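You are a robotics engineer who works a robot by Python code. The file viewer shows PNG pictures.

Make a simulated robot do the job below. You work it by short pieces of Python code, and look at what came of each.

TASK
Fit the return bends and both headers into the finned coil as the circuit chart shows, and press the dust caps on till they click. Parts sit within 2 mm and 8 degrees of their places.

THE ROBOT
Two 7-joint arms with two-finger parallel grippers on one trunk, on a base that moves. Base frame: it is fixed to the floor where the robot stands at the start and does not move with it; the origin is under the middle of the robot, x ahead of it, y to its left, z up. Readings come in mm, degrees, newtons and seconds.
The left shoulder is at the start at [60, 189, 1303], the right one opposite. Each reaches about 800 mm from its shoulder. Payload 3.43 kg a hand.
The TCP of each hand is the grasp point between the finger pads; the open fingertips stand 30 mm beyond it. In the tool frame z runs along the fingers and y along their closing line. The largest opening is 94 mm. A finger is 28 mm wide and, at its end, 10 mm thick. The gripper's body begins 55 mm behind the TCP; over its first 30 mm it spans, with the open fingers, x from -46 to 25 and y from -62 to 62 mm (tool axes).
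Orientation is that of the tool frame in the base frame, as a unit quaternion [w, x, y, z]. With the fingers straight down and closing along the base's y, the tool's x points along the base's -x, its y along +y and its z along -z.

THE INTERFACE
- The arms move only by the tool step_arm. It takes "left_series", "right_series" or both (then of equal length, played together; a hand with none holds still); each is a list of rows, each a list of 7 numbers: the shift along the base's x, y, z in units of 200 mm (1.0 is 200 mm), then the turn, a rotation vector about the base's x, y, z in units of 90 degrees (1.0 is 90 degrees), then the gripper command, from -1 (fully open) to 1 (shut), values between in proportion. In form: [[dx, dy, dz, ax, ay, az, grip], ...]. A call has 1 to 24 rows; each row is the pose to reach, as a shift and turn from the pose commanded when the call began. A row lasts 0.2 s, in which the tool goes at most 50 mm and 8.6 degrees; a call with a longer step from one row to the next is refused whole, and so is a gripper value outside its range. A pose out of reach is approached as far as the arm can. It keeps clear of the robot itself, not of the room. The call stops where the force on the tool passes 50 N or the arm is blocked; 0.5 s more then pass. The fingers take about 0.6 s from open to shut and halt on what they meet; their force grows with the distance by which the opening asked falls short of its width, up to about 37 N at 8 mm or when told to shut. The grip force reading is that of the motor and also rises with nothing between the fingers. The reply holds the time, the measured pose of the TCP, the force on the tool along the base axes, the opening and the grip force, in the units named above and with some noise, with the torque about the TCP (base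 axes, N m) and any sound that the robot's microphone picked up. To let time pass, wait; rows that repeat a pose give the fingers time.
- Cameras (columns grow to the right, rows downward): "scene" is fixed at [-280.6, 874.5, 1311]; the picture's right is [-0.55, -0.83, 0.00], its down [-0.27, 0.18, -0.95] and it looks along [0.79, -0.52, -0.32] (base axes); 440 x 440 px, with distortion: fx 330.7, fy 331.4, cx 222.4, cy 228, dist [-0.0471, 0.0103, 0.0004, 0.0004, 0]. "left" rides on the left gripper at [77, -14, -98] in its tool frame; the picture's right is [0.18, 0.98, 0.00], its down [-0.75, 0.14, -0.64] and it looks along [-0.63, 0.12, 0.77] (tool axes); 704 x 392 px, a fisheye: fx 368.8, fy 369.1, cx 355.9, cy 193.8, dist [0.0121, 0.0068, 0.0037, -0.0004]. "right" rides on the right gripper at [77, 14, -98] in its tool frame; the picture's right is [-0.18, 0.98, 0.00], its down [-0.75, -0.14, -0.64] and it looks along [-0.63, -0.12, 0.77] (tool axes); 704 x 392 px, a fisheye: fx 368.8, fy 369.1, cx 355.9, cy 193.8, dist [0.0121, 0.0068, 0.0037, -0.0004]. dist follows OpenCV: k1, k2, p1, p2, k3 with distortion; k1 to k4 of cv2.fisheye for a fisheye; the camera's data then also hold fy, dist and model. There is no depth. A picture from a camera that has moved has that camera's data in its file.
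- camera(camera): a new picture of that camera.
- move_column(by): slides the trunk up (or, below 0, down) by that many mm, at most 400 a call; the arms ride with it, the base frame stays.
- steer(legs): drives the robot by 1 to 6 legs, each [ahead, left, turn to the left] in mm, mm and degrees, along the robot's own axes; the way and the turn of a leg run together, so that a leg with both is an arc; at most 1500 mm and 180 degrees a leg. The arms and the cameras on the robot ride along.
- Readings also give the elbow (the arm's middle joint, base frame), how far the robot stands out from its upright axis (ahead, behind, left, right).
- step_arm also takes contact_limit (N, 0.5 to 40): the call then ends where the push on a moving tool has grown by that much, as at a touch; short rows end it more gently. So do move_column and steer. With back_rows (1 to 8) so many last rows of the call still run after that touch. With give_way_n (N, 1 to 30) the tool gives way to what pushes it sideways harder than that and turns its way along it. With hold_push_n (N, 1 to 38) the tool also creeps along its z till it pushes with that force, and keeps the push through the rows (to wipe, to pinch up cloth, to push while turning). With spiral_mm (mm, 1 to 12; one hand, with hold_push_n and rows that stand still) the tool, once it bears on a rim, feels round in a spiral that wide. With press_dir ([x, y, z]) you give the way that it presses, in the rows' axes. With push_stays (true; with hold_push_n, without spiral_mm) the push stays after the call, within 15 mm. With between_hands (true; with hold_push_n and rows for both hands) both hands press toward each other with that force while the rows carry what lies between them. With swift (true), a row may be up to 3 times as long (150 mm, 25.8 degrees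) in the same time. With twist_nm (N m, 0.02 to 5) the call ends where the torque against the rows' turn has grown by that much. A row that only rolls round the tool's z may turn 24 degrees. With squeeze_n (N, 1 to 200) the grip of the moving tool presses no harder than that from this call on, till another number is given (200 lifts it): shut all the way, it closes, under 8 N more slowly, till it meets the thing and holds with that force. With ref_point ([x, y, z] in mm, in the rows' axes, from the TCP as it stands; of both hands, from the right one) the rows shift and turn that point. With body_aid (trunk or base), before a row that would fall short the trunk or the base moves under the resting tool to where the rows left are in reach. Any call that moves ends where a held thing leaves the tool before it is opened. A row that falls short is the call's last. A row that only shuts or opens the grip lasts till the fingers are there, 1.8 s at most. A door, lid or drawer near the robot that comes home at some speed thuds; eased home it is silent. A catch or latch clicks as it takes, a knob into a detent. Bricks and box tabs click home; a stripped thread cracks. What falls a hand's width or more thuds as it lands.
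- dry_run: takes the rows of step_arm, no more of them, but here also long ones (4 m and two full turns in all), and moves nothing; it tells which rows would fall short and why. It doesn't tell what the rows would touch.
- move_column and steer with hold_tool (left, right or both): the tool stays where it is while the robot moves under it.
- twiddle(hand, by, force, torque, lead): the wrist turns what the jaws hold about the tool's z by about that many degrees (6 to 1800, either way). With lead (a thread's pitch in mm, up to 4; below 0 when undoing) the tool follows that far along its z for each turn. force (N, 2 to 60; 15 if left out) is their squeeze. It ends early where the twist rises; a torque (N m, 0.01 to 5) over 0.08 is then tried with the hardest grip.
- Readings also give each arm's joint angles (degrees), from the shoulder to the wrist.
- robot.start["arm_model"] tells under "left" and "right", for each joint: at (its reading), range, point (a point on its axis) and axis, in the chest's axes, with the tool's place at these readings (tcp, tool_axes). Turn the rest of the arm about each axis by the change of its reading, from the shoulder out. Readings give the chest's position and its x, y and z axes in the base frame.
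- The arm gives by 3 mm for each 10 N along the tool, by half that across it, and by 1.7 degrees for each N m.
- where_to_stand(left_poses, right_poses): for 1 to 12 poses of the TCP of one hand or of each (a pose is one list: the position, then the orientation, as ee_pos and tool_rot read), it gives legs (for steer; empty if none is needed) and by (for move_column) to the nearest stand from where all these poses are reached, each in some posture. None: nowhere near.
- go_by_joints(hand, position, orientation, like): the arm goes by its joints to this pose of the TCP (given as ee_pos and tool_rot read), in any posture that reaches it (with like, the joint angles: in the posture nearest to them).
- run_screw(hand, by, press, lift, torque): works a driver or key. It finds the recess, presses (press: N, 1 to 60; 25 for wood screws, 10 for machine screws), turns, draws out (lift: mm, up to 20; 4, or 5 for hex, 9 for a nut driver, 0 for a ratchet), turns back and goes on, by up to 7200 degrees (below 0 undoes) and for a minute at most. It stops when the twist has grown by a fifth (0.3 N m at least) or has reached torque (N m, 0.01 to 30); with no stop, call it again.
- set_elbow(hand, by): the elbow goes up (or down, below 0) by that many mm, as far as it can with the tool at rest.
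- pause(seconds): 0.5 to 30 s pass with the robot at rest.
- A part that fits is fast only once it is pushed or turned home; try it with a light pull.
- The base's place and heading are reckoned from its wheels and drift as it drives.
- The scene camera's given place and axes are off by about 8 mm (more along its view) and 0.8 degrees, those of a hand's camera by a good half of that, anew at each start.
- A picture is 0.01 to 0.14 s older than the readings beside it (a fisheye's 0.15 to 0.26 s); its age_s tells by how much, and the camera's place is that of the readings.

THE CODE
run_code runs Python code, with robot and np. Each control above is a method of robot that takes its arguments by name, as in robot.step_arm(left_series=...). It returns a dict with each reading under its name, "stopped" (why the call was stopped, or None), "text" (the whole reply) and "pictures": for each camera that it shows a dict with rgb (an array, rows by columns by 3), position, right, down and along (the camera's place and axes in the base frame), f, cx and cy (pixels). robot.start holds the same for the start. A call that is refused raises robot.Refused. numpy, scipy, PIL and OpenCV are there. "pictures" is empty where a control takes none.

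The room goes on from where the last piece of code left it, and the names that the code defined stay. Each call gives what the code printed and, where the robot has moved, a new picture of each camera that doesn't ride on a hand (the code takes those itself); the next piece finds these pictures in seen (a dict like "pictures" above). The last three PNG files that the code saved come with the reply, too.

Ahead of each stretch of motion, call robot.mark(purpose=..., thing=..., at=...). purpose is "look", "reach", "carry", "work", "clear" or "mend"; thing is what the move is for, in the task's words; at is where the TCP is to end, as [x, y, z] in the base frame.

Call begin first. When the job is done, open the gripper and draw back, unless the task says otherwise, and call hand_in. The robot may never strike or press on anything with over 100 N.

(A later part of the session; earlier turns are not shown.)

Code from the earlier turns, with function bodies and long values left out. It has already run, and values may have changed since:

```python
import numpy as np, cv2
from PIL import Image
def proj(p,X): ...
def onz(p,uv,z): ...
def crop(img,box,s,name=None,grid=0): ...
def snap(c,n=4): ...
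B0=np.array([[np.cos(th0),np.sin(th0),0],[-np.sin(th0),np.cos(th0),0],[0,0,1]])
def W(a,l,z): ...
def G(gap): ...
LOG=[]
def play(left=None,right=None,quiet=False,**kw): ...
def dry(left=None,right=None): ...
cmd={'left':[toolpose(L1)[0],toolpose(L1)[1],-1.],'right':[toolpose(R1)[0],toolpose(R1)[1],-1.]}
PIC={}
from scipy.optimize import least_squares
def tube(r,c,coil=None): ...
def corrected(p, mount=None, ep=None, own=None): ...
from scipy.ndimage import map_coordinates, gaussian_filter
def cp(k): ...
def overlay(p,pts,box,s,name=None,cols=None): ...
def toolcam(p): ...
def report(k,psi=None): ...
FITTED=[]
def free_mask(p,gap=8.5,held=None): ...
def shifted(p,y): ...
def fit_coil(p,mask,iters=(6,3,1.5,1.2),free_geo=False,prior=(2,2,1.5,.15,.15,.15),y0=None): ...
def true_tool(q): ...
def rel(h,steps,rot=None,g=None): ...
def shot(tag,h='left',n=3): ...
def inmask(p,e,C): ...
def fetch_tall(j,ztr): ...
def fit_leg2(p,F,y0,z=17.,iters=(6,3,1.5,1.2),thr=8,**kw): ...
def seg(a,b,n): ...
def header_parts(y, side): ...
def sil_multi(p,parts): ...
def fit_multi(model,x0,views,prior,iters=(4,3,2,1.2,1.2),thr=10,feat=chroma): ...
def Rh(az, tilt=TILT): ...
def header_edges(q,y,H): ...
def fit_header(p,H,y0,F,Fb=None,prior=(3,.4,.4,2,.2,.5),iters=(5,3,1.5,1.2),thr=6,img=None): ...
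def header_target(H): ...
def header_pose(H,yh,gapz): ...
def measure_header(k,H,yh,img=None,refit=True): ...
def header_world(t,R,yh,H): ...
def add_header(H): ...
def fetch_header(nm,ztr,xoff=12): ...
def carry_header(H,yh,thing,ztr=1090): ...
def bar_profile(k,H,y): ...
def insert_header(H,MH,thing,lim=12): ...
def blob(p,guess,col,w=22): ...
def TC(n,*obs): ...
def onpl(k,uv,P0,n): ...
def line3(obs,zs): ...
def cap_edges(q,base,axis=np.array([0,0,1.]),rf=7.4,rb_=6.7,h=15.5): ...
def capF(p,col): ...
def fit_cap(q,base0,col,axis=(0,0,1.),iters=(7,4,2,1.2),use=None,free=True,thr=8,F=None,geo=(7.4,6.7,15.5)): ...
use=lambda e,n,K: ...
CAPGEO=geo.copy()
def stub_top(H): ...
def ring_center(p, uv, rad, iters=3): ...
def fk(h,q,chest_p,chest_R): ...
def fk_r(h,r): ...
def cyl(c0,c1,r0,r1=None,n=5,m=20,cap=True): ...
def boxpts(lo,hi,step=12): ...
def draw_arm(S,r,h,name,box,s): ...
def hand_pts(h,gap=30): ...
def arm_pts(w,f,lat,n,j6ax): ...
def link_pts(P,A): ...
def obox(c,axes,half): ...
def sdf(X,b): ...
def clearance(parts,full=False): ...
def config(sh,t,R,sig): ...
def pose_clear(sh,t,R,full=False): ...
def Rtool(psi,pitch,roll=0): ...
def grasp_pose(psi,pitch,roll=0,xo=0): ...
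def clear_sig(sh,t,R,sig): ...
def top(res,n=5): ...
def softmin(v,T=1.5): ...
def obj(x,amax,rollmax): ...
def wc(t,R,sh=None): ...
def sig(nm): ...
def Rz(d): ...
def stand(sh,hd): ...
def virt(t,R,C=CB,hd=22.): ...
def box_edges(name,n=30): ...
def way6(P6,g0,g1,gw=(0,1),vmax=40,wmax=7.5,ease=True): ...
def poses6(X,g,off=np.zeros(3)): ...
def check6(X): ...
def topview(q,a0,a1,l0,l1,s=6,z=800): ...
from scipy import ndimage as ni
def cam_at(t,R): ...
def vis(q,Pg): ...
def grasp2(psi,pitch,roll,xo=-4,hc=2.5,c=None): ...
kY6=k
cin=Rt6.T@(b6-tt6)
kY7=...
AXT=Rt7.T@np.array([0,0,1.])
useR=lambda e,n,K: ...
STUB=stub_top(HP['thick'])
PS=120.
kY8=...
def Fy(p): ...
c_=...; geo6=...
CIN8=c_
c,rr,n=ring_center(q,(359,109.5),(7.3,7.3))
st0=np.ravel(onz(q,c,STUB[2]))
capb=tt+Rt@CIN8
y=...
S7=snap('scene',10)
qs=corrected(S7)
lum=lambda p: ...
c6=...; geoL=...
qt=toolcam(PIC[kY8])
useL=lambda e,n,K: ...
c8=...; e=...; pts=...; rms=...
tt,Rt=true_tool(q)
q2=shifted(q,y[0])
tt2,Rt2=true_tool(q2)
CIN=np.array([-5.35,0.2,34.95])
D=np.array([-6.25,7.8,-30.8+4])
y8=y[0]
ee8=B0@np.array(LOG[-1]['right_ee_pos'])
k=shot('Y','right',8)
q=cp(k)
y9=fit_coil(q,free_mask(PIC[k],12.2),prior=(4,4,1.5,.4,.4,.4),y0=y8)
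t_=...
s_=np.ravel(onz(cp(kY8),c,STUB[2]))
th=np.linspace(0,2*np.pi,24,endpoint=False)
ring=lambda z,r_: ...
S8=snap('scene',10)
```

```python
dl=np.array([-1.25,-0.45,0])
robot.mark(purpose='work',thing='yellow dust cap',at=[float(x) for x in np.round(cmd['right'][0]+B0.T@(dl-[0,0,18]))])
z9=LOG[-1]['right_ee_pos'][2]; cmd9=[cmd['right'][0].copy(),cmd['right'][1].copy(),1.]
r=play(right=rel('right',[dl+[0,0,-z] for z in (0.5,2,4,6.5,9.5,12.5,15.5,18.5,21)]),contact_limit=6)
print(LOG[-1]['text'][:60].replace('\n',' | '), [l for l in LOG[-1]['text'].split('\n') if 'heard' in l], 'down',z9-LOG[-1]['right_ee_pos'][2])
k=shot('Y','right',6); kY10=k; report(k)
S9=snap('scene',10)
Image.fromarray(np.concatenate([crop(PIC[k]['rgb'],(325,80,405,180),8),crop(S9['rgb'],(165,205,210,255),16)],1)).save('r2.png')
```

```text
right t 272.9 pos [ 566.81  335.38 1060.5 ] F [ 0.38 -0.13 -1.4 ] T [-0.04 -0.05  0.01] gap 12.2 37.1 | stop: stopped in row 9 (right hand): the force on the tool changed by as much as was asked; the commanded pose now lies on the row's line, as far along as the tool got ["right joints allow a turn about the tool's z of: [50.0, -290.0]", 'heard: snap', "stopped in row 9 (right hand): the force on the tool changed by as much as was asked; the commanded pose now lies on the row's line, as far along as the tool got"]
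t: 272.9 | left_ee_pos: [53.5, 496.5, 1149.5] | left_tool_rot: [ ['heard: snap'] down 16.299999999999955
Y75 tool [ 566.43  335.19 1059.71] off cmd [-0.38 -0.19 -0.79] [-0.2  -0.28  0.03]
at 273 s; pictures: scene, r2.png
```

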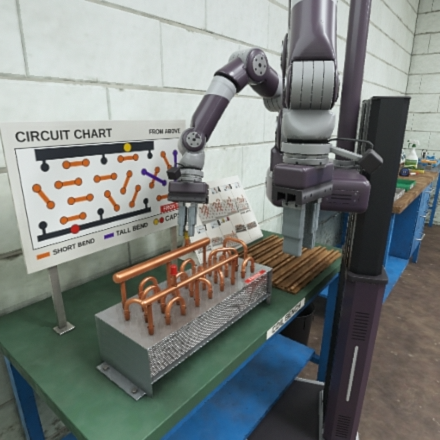

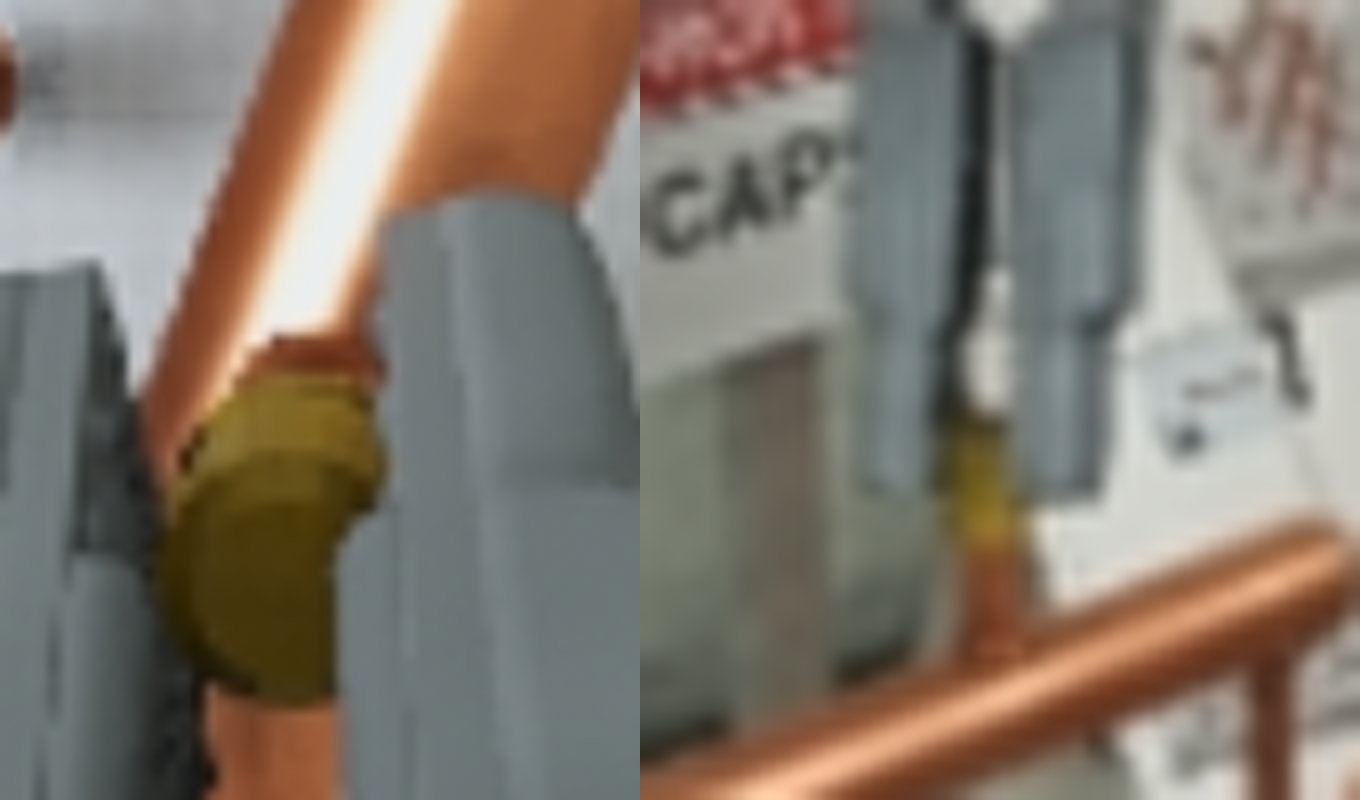

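```python
zA=LOG[-1]['right_ee_pos'][2]
r=play(right=rel('right',[[0,0,-z] for z in (3,6,7,7,7)])); print('sank',zA-LOG[-1]['right_ee_pos'][2],[l for l in LOG[-1]['text'].split('\n') if 'heard' in l])
k=shot('Y','right',6); kY11=k; report(k)
S10=snap('scene',10)
Image.fromarray(np.concatenate([crop(PIC[k]['rgb'],(325,80,405,180),8),crop(S10['rgb'],(165,205,210,255),16)],1)).save('r2.png')
```

```text
right t 274.0 pos [ 566.81  335.06 1060.5 ] F [ 0.09 -3.19 12.5 ] T [-0.09  0.03 -0.01] gap 12.2 37.5 | stop: None ["right joints allow a turn about the tool's z of: [60.0, -290.0]"]
sank 0.0 []
Y76 tool [ 566.07  335.19 1061.46] off cmd [-0.74 -0.19  7.96] [ 0.12 -0.22 -0.  ]
at 274 s; pictures: scene, r2.png
```

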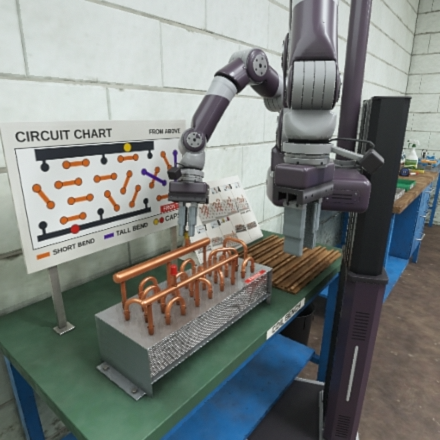

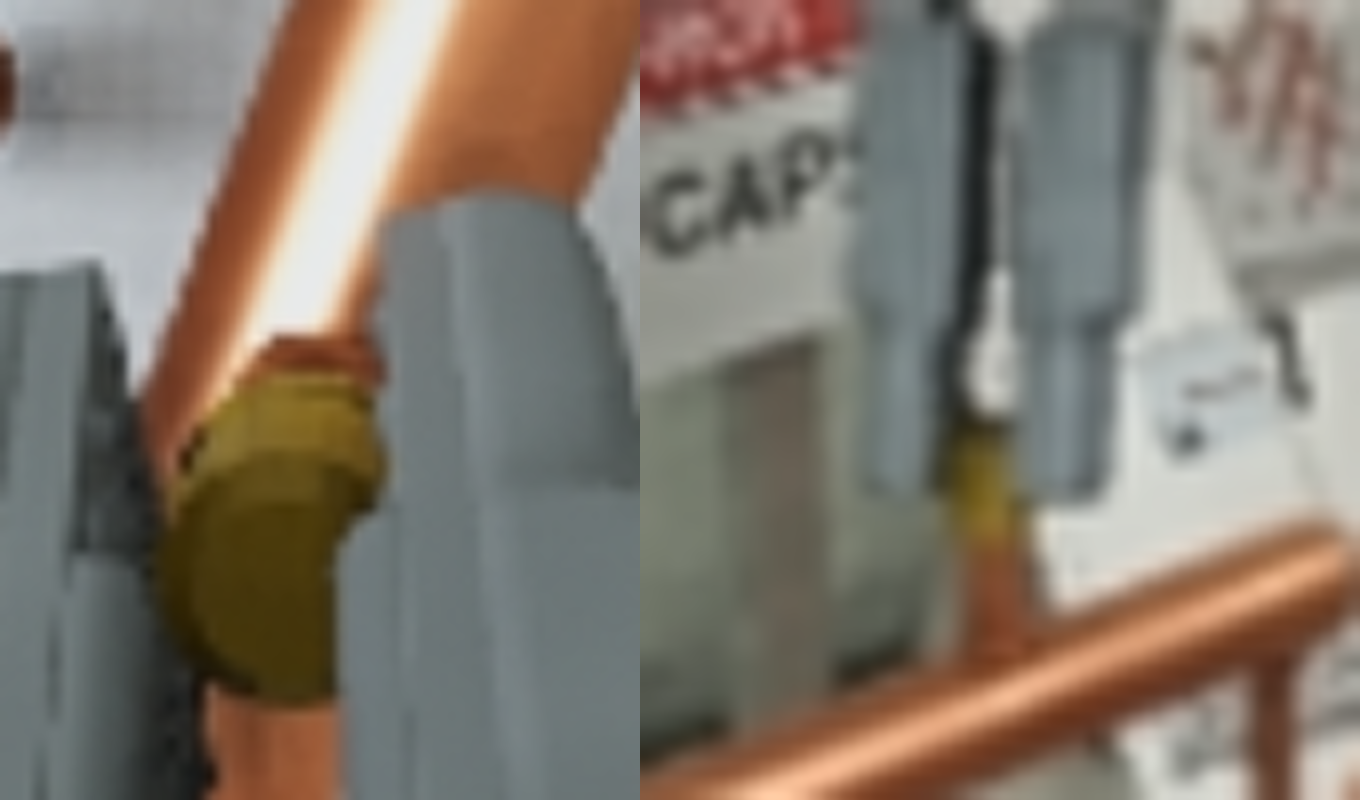

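```python
p0=B0@cmd['right'][0]
P6=[np.r_[p0+[0,0,6],PS,19,0],np.r_[p0+[2,-4,55],PS,19,0],np.r_[(560,300,1175),PS+4,19,0]]
X,g=way6(P6,G(32),G(60),gw=(.4,1),vmax=36)
rows=rel('right',[[0,0,3.5],[0,0,6]])+rel('right',[[0,0,6]],g=G(32))+poses6(X,g)
d=dry(right=rows); print(d,np.round(X[:,:3]))
if 'every row' in d:
    robot.mark(purpose='clear',thing='yellow dust cap',at=[float(x) for x in np.round(W(560,300,1175))])
    r=play(right=rows); print([l for l in LOG[-1]['text'].split('\n') if 'heard' in l])
    k=shot('Z','right',8); kZ=k; crop(PIC[k]['rgb'],(0,0,704,392),2,'r.png')
    SF=snap('scene',16); PIC['SF']=SF; crop(SF['rgb'],(0,115,290,350),5,'s.png')
    kZl=shot('Z','left',8); crop(PIC[kZl]['rgb'],(80,130,440,290),4,'l.png')
```

```text
every row is in reach [[ 568.  335. 1073.]
 [ 569.  333. 1099.]
 [ 568.  326. 1126.]
 [ 564.  314. 1151.]
 [ 562.  305. 1167.]
 [ 560.  300. 1175.]]
right t 276.4 pos [ 559.43  299.78 1176.4 ] F [0.13 0.06 0.7 ] T [-0.   -0.01  0.02] gap 60.2 0.0 | stop: None ["right joints allow a turn about the tool's z of: [50.0, -290.0]"]
[]
at 276 s; pictures: scene, r.png, s.png, l.png
```

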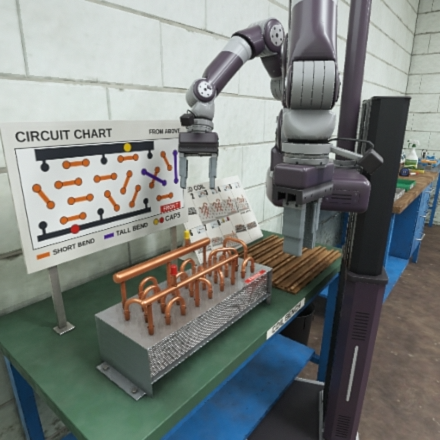

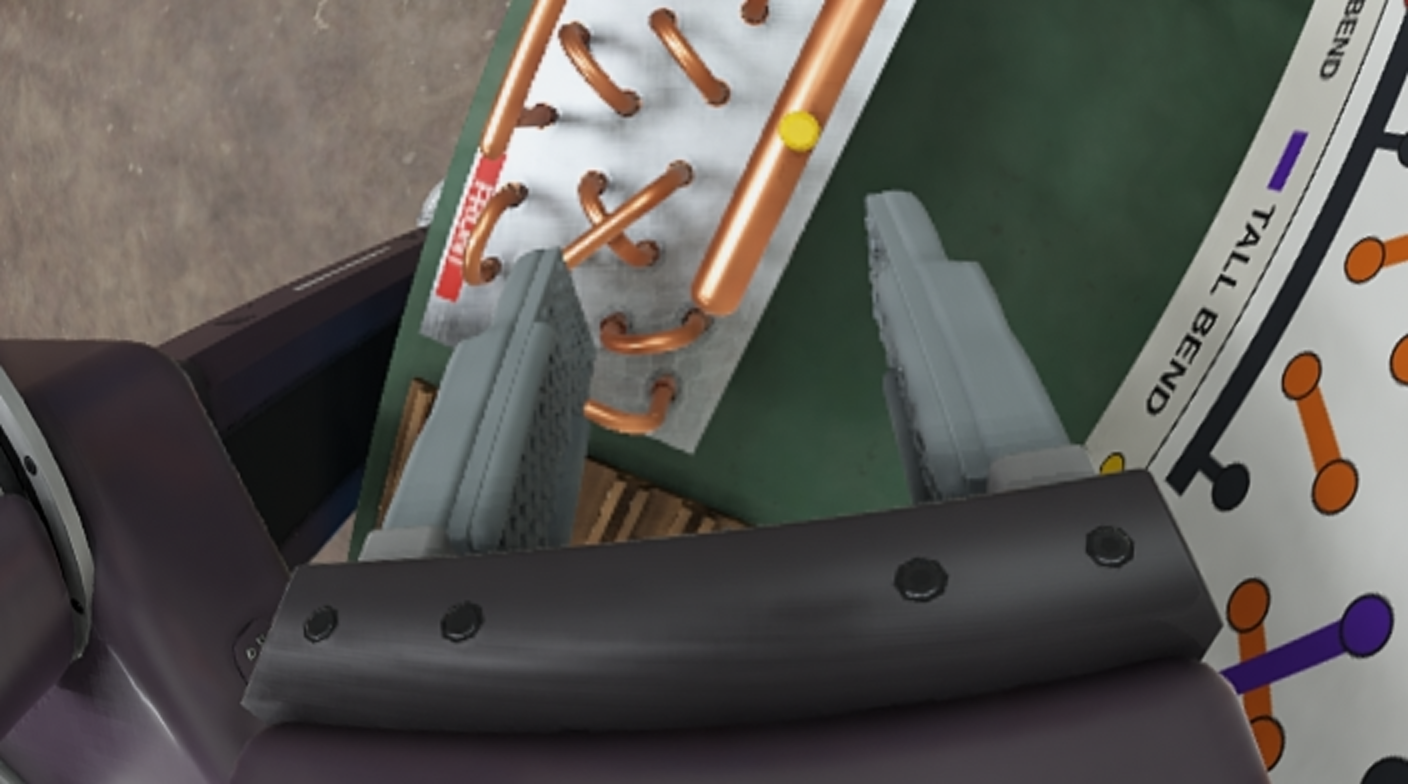

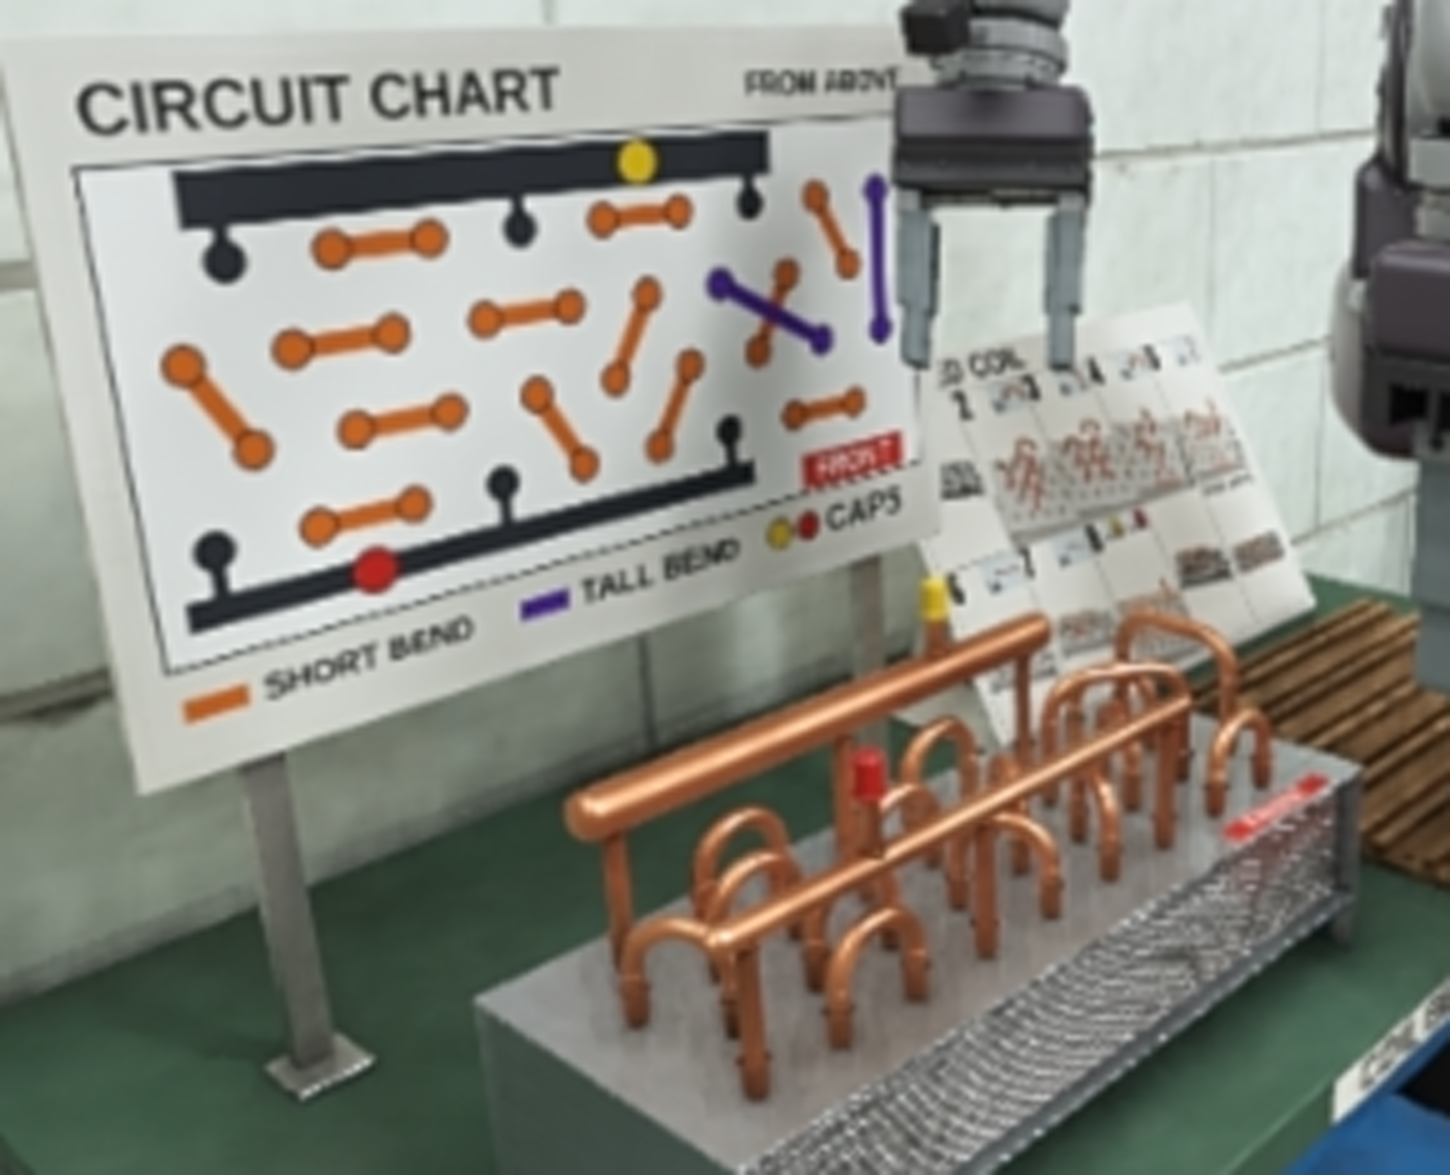

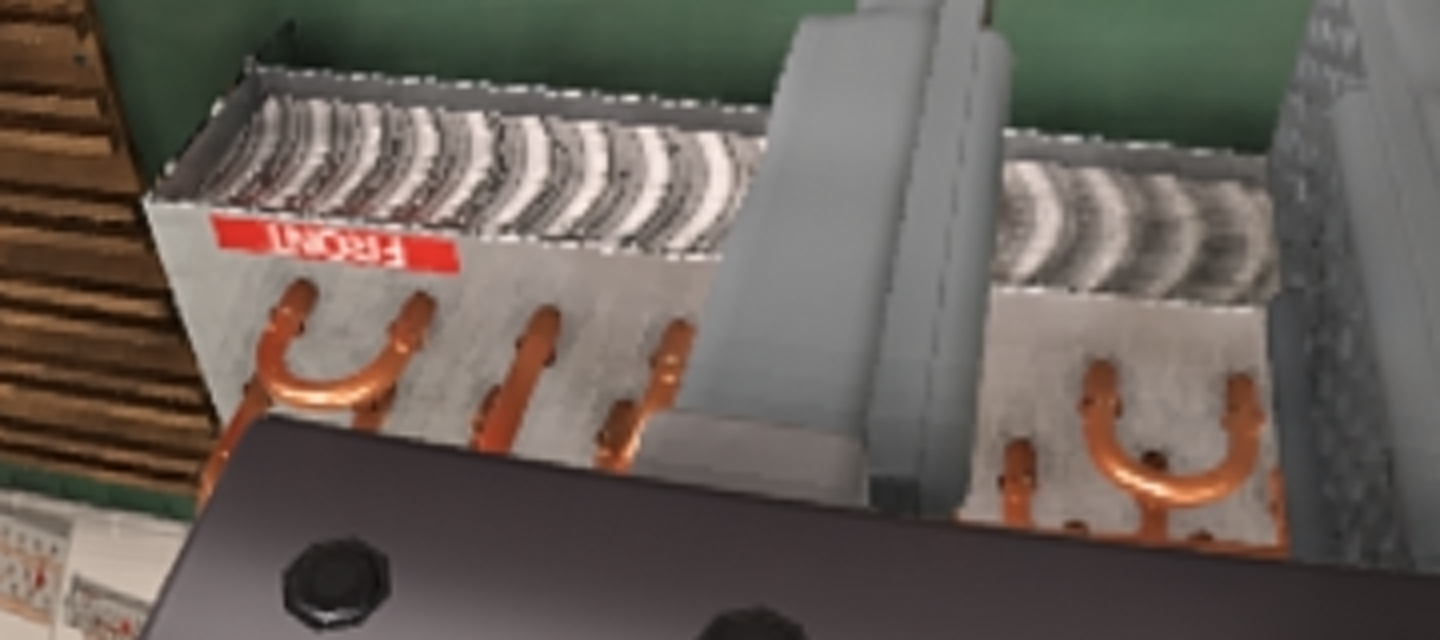

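```python
qs=corrected(SF); A4=gaussian_filter(PIC['S4']['rgb'].mean(2),.6); B4=gaussian_filter(SF['rgb'].mean(2),.6)
def lk(u,w=5):
    gx,gy=np.meshgrid(np.arange(-w,w+1)+u[0],np.arange(-w,w+1)+u[1]); a=ni.map_coordinates(A4,[gy,gx],order=3).ravel()
    s=least_squares(lambda v:ni.map_coordinates(B4,[gy+v[1],gx+v[0]],order=3).ravel()*v[2]+v[3]-a,[0,0,1,0],loss='soft_l1',f_scale=4); return np.round(s.x[:2],2)
pts={'thick L':(117,277),'thick R':(207,241),'thick mid':(168,258),'thin L':(144,302),'thin R':(236,256),'red':(174,269),'tall1':(229,239),'tall2':(221,249),'chart':(36,188),'sheet':(240,214)}
for n_,u in pts.items(): print(n_,lk(u))
print(FITTED)
for f_ in FITTED:
    try:
        a,b_=f_[0],f_[1]; m=(tube(*a)+tube(*b_))/2+[0,0,28]; print(a,b_,lk(proj(qs,m)[0]))
    except Exception as ex: break
Image.fromarray(np.concatenate([crop(PIC['S4']['rgb'],(90,220,280,345),6),crop(SF['rgb'],(90,220,280,345),6)],0)).save('s.png')
th=np.linspace(0,2*np.pi,16,endpoint=False); s_=STUB
overlay(qs,[proj(qs,[STUB+[0,0,2.5],STUB-[0,0,14]])],(172,220,202,250),20,'r2.png')
```

```text
[512.96, 270.97, 984.21],
       [511.31, 268.19, 984.21],
       [509.65, 265.41, 984.21],
       [508.  , 262.63, 984.21],
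       [506.34, 259.85, 984.21],
       [504.69, 257.07, 984.21],
       [503.03, 254.29, 984.21],
       [501.38, 251.52, 984.21],
       [499.72, 248.74, 984.21],
       [498.25, 246.26, 984.02],
       [496.8 , 243.82, 983.45],
       [495.4 , 241.47, 982.52],
       [494.07, 239.24, 981.24],
       [492.84, 237.18, 979.64],
       [491.73, 235.31, 977.73],
       [490.75, 233.67, 975.56],
       [489.93, 232.29, 973.16],
       [489.28, 231.19, 970.56],
       [488.8 , 230.39, 967.82],
       [488.51, 229.91, 964.99],
       [488.42, 229.75, 962.11],
       [488.42, 229.75, 952.11],
       [488.42, 229.75, 942.11],
       [488.42, 229.75, 932.11],
       [488.42, 229.75, 922.11]]), 5.0, ((1, 6), (2, 7))), (array([[487.83, 185.54, 922.11],
       [487.83, 185.54, 932.11],
       [487.83, 185.54, 942.11],
       [487.83, 185.54, 952.11],
       [487.83, 185.54, 962.11],
       [488.02, 185.53, 964.99],
       [488.58, 185.53, 967.82],
       [489.51, 185.51, 970.56],
       [490.79, 185.5 , 973.16],
       [492.39, 185.47, 975.56],
       [494.3 , 185.45, 977.73],
       [496.47, 185.42, 979.64],
       [498.88, 185.39, 981.24],
       [501.47, 185.35, 982.52],
       [504.2 , 185.32, 983.45],
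       [507.04, 185.28, 984.02],
       [509.92, 185.24, 984.21],
       [513.16, 185.2 , 984.21],
       [516.39, 185.15, 984.21],
       [519.63, 185.11, 984.21],
       [522.86, 185.06, 984.21],
       [526.1 , 185.02, 984.21],
       [529.33, 184.98, 984.21],
       [532.57, 184.93, 984.21],
       [535.8 , 184.89, 984.21],
       [539.04, 184.85, 984.21],
       [542.27, 184.8 , 984.21],
       [545.16, 184.76, 984.02],
       [547.99, 184.73, 983.45],
       [550.73, 184.69, 982.52],
       [553.32, 184.65, 981.24],
       [555.72, 184.62, 979.64],
       [557.9 , 184.59, 977.73],
       [559.8 , 184.57, 975.56],
       [561.41, 184.55, 973.16],
       [562.69, 184.53, 970.56],
       [563.62, 184.52, 967.82],
       [564.18, 184.51, 964.99],
       [564.37, 184.51, 962.11],
       [564.37, 184.51, 952.11],
       [564.37, 184.51, 942.11],
       [564.37, 184.51, 932.11],
       [564.37, 184.51, 922.11]]), 5.0, ((0, 8), (2, 8))), (array([[565.47, 265.53, 993.71],
       [565.57, 272.71, 993.71],
       [565.66, 279.89, 993.71],
       [565.76, 287.07, 993.71],
       [565.86, 294.25, 993.71],
       [565.95, 301.43, 993.71],
       [566.05, 308.6 , 993.71],
       [566.15, 315.78, 993.71],
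       [566.24, 322.96, 993.71],
       [566.34, 330.14, 993.71],
       [566.44, 337.32, 993.71],
       [566.53, 344.5 , 993.71],
       [566.63, 351.68, 993.71],
       [566.73, 358.86, 993.71],
       [566.82, 366.04, 993.71],
       [566.92, 373.21, 993.71],
       [567.02, 380.39, 993.71],
       [567.11, 387.57, 993.71],
       [567.21, 394.75, 993.71],
       [567.31, 401.93, 993.71],
       [567.4 , 409.11, 993.71],
       [567.5 , 416.29, 993.71],
       [567.59, 423.47, 993.71],
       [567.69, 430.64, 993.71],
       [567.79, 437.82, 993.71],
       [567.88, 445.  , 993.71],
       [567.98, 452.18, 993.71],
       [568.08, 459.36, 993.71],
       [568.17, 466.54, 993.71],
       [568.27, 473.72, 993.71],
       [568.37, 480.9 , 993.71],
       [568.46, 488.08, 993.71],
       [568.56, 495.25, 993.71],
       [568.66, 502.43, 993.71],
       [568.75, 509.61, 993.71],
       [568.85, 516.79, 993.71],
       [568.95, 523.97, 993.71],
       [569.04, 531.15, 993.71],
       [569.14, 538.33, 993.71],
       [569.24, 545.51, 993.71]]), 12.1, ()), (array([[565.57, 273.13, 993.71],
       [565.57, 273.13, 987.21],
       [565.57, 273.13, 980.71],
       [565.57, 273.13, 974.21],
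       [565.57, 273.13, 967.71],
       [565.57, 273.13, 961.21],
       [565.57, 273.13, 954.71],
       [565.57, 273.13, 948.21],
       [565.57, 273.13, 941.71],
       [565.57, 273.13, 935.21],
       [565.57, 273.13, 928.71],
       [565.57, 273.13, 922.21]]), 5, ()), (array([[567.35, 405.52, 993.71],
       [567.35, 405.52, 987.21],
       [567.35, 405.52, 980.71],
       [567.35, 405.52, 974.21],
       [567.35, 405.52, 967.71],
       [567.35, 405.52, 961.21],
       [567.35, 405.52, 954.71],
       [567.35, 405.52, 948.21],
       [567.35, 405.52, 941.71],
       [567.35, 405.52, 935.21],
       [567.35, 405.52, 928.71],
       [567.35, 405.52, 922.21]]), 5, ()), (array([[569.14, 537.91, 993.71],
       [569.14, 537.91, 987.21],
       [569.14, 537.91, 980.71],
       [569.14, 537.91, 974.21],
       [569.14, 537.91, 967.71],
       [569.14, 537.91, 961.21],
       [569.14, 537.91, 954.71],
       [569.14, 537.91, 948.21],
       [569.14, 537.91, 941.71],
       [569.14, 537.91, 935.21],
       [569.14, 537.91, 928.71],
       [569.14, 537.91, 922.21]]), 5, ()), (array([[ 566.47,  339.52,  993.71],
       [ 566.47,  339.52, 1000.13],
       [ 566.47,  339.52, 1006.56],
       [ 566.47,  339.52, 1012.99],
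       [ 566.47,  339.52, 1019.42],
       [ 566.47,  339.52, 1025.85],
       [ 566.47,  339.52, 1032.28],
       [ 566.47,  339.52, 1038.71]]), 5, ()), (array([[450.92, 289.18, 988.31],
       [451.02, 296.36, 988.31],
       [451.12, 303.54, 988.31],
       [451.21, 310.72, 988.31],
       [451.31, 317.89, 988.31],
       [451.41, 325.07, 988.31],
       [451.5 , 332.25, 988.31],
       [451.6 , 339.43, 988.31],
       [451.7 , 346.61, 988.31],
       [451.79, 353.79, 988.31],
       [451.89, 360.97, 988.31],
       [451.99, 368.15, 988.31],
       [452.08, 375.32, 988.31],
       [452.18, 382.5 , 988.31],
       [452.28, 389.68, 988.31],
       [452.37, 396.86, 988.31],
       [452.47, 404.04, 988.31],
       [452.57, 411.22, 988.31],
       [452.66, 418.4 , 988.31],
       [452.76, 425.58, 988.31],
       [452.86, 432.76, 988.31],
       [452.95, 439.93, 988.31],
       [453.05, 447.11, 988.31],
       [453.15, 454.29, 988.31],
       [453.24, 461.47, 988.31],
       [453.34, 468.65, 988.31],
       [453.44, 475.83, 988.31],
       [453.53, 483.01, 988.31],
       [453.63, 490.19, 988.31],
       [453.73, 497.37, 988.31],
       [453.82, 504.54, 988.31],
       [453.92, 511.72, 988.31],
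       [454.02, 518.9 , 988.31],
       [454.11, 526.08, 988.31],
       [454.21, 533.26, 988.31],
       [454.31, 540.44, 988.31],
       [454.4 , 547.62, 988.31],
       [454.5 , 554.8 , 988.31],
       [454.6 , 561.97, 988.31],
       [454.69, 569.15, 988.31]]), 7.35, ()), (array([[451.03, 296.78, 988.31],
       [451.03, 296.78, 982.3 ],
       [451.03, 296.78, 976.29],
       [451.03, 296.78, 970.28],
       [451.03, 296.78, 964.27],
       [451.03, 296.78, 958.26],
       [451.03, 296.78, 952.25],
       [451.03, 296.78, 946.24],
       [451.03, 296.78, 940.23],
       [451.03, 296.78, 934.22],
       [451.03, 296.78, 928.21],
       [451.03, 296.78, 922.21]]), 5, ()), (array([[452.81, 429.17, 988.31],
       [452.81, 429.17, 982.3 ],
       [452.81, 429.17, 976.29],
       [452.81, 429.17, 970.28],
       [452.81, 429.17, 964.27],
       [452.81, 429.17, 958.26],
       [452.81, 429.17, 952.25],
       [452.81, 429.17, 946.24],
       [452.81, 429.17, 940.23],
       [452.81, 429.17, 934.22],
       [452.81, 429.17, 928.21],
       [452.81, 429.17, 922.21]]), 5, ()), (array([[454.59, 561.55, 988.31],
       [454.59, 561.55, 982.3 ],
       [454.59, 561.55, 976.29],
       [454.59, 561.55, 970.28],
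       [454.59, 561.55, 964.27],
       [454.59, 561.55, 958.26],
       [454.59, 561.55, 952.25],
       [454.59, 561.55, 946.24],
       [454.59, 561.55, 940.23],
       [454.59, 561.55, 934.22],
       [454.59, 561.55, 928.21],
       [454.59, 561.55, 922.21]]), 5, ()), (array([[ 453.7 ,  495.16,  988.31],
       [ 453.7 ,  495.16,  994.73],
       [ 453.7 ,  495.16, 1001.16],
       [ 453.7 ,  495.16, 1007.59],
       [ 453.7 ,  495.16, 1014.02],
       [ 453.7 ,  495.16, 1020.45],
       [ 453.7 ,  495.16, 1026.88],
       [ 453.7 ,  495.16, 1033.31]]), 5, ())]
at 276 s; pictures: s.png, r2.png
```

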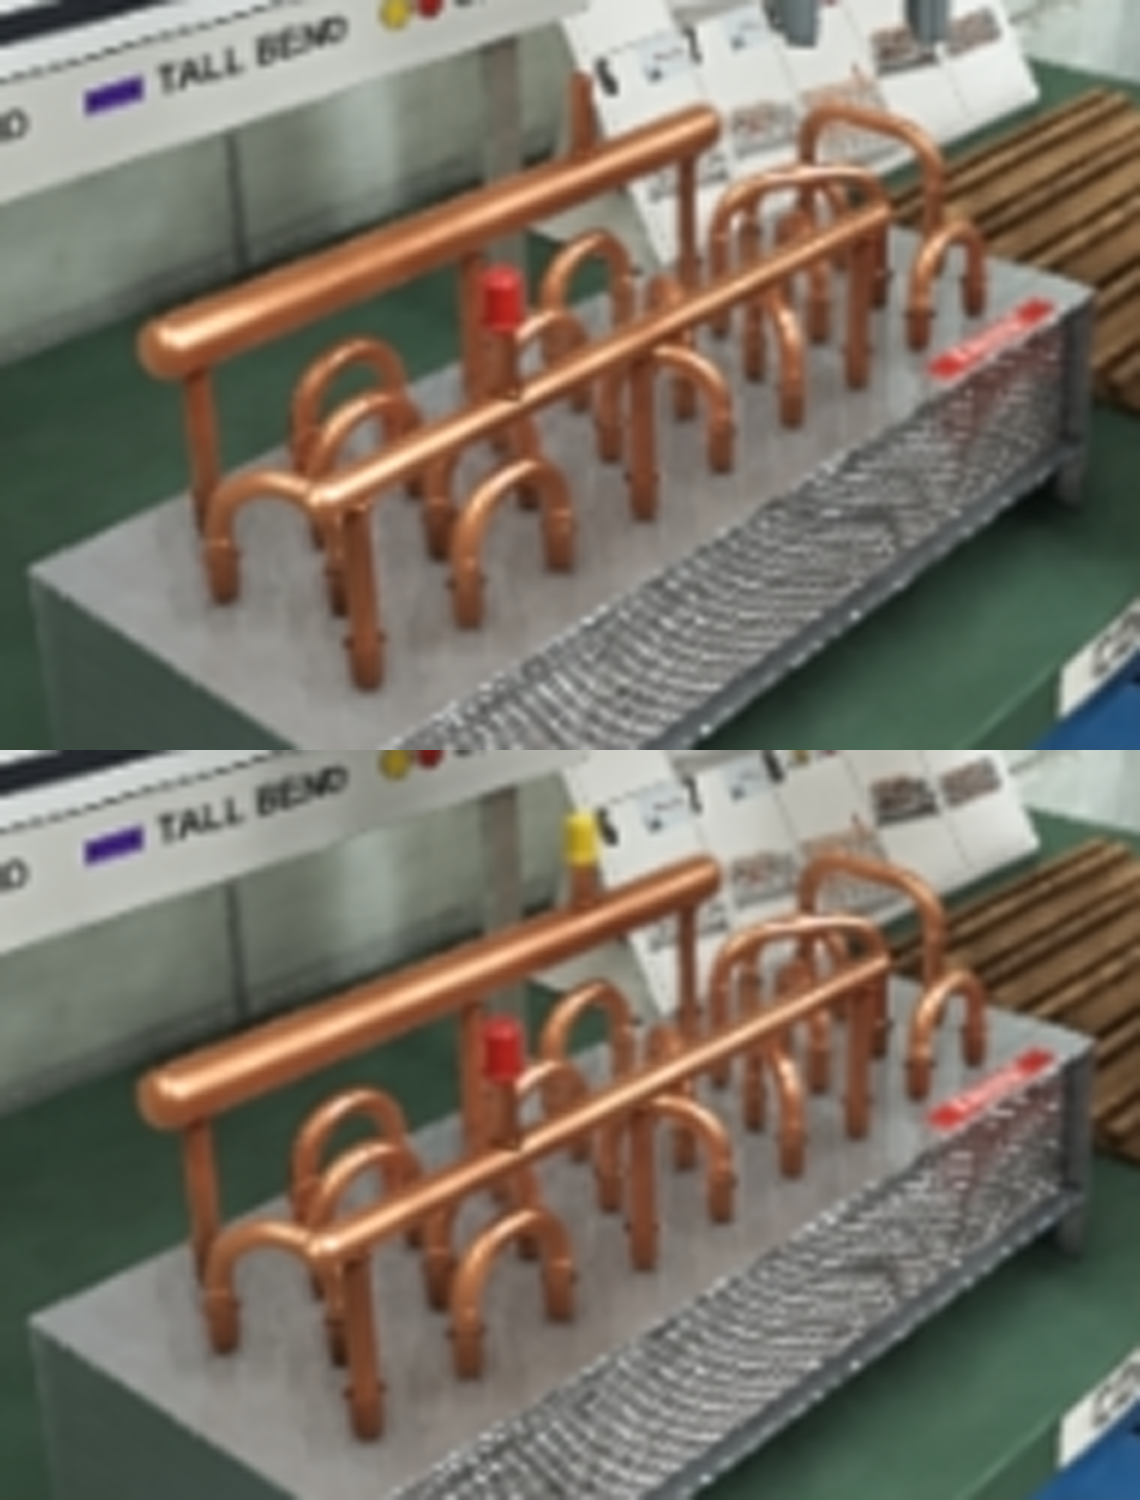

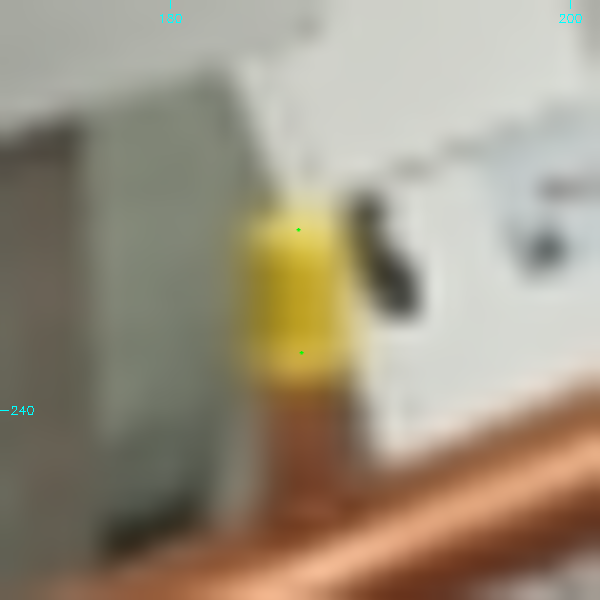

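```python
for n_,u in pts.items(): print(n_,lk(u))
for P_,r_,ends in FITTED:
    if len(ends)==2: print(ends,lk(proj(qs,P_[np.argmax(P_[:,2])])[0]))
print(LOG[-1]['right_finger_gap'],LOG[-1]['left_finger_gap'])
```

```text
thick L [-0.    0.01]
thick R [0.   0.01]
thick mid [-0.02  0.12]
thin L [-0.03 -0.02]
thin R [0.   0.09]
red [ 0.02 -0.06]
tall1 [-0.01  0.14]
tall2 [-0.06  0.13]
chart [0.01 0.02]
sheet [-6.39 -3.98]
((1, 1), (1, 2)) [ 0.06 -0.03]
((0, 1), (0, 2)) [ 0.31 -0.19]
((1, 0), (2, 0)) [0.02 0.01]
((2, 1), (2, 2)) [0.06 0.01]
((3, 1), (3, 2)) [ 0.04 -0.01]
((1, 3), (1, 4)) [-0.    0.03]
((0, 4), (0, 5)) [0.01 0.02]
((2, 3), (3, 4)) [0.15 0.11]
((1, 5), (2, 4)) [-0.05  0.04]
((2, 5), (3, 5)) [-0.    0.07]
((1, 7), (2, 6)) [-0.02 -0.04]
((0, 7), (1, 8)) [-0.05  0.17]
((3, 7), (3, 8)) [-0.15  0.13]
((1, 6), (2, 7)) [-0.   0.1]
((0, 8), (2, 8)) [-0.2   0.23]
60.2 30.2
at 276 s; pictures: none, as the robot has not moved
```

Request:
hand_in()

```text
Handed in.
```

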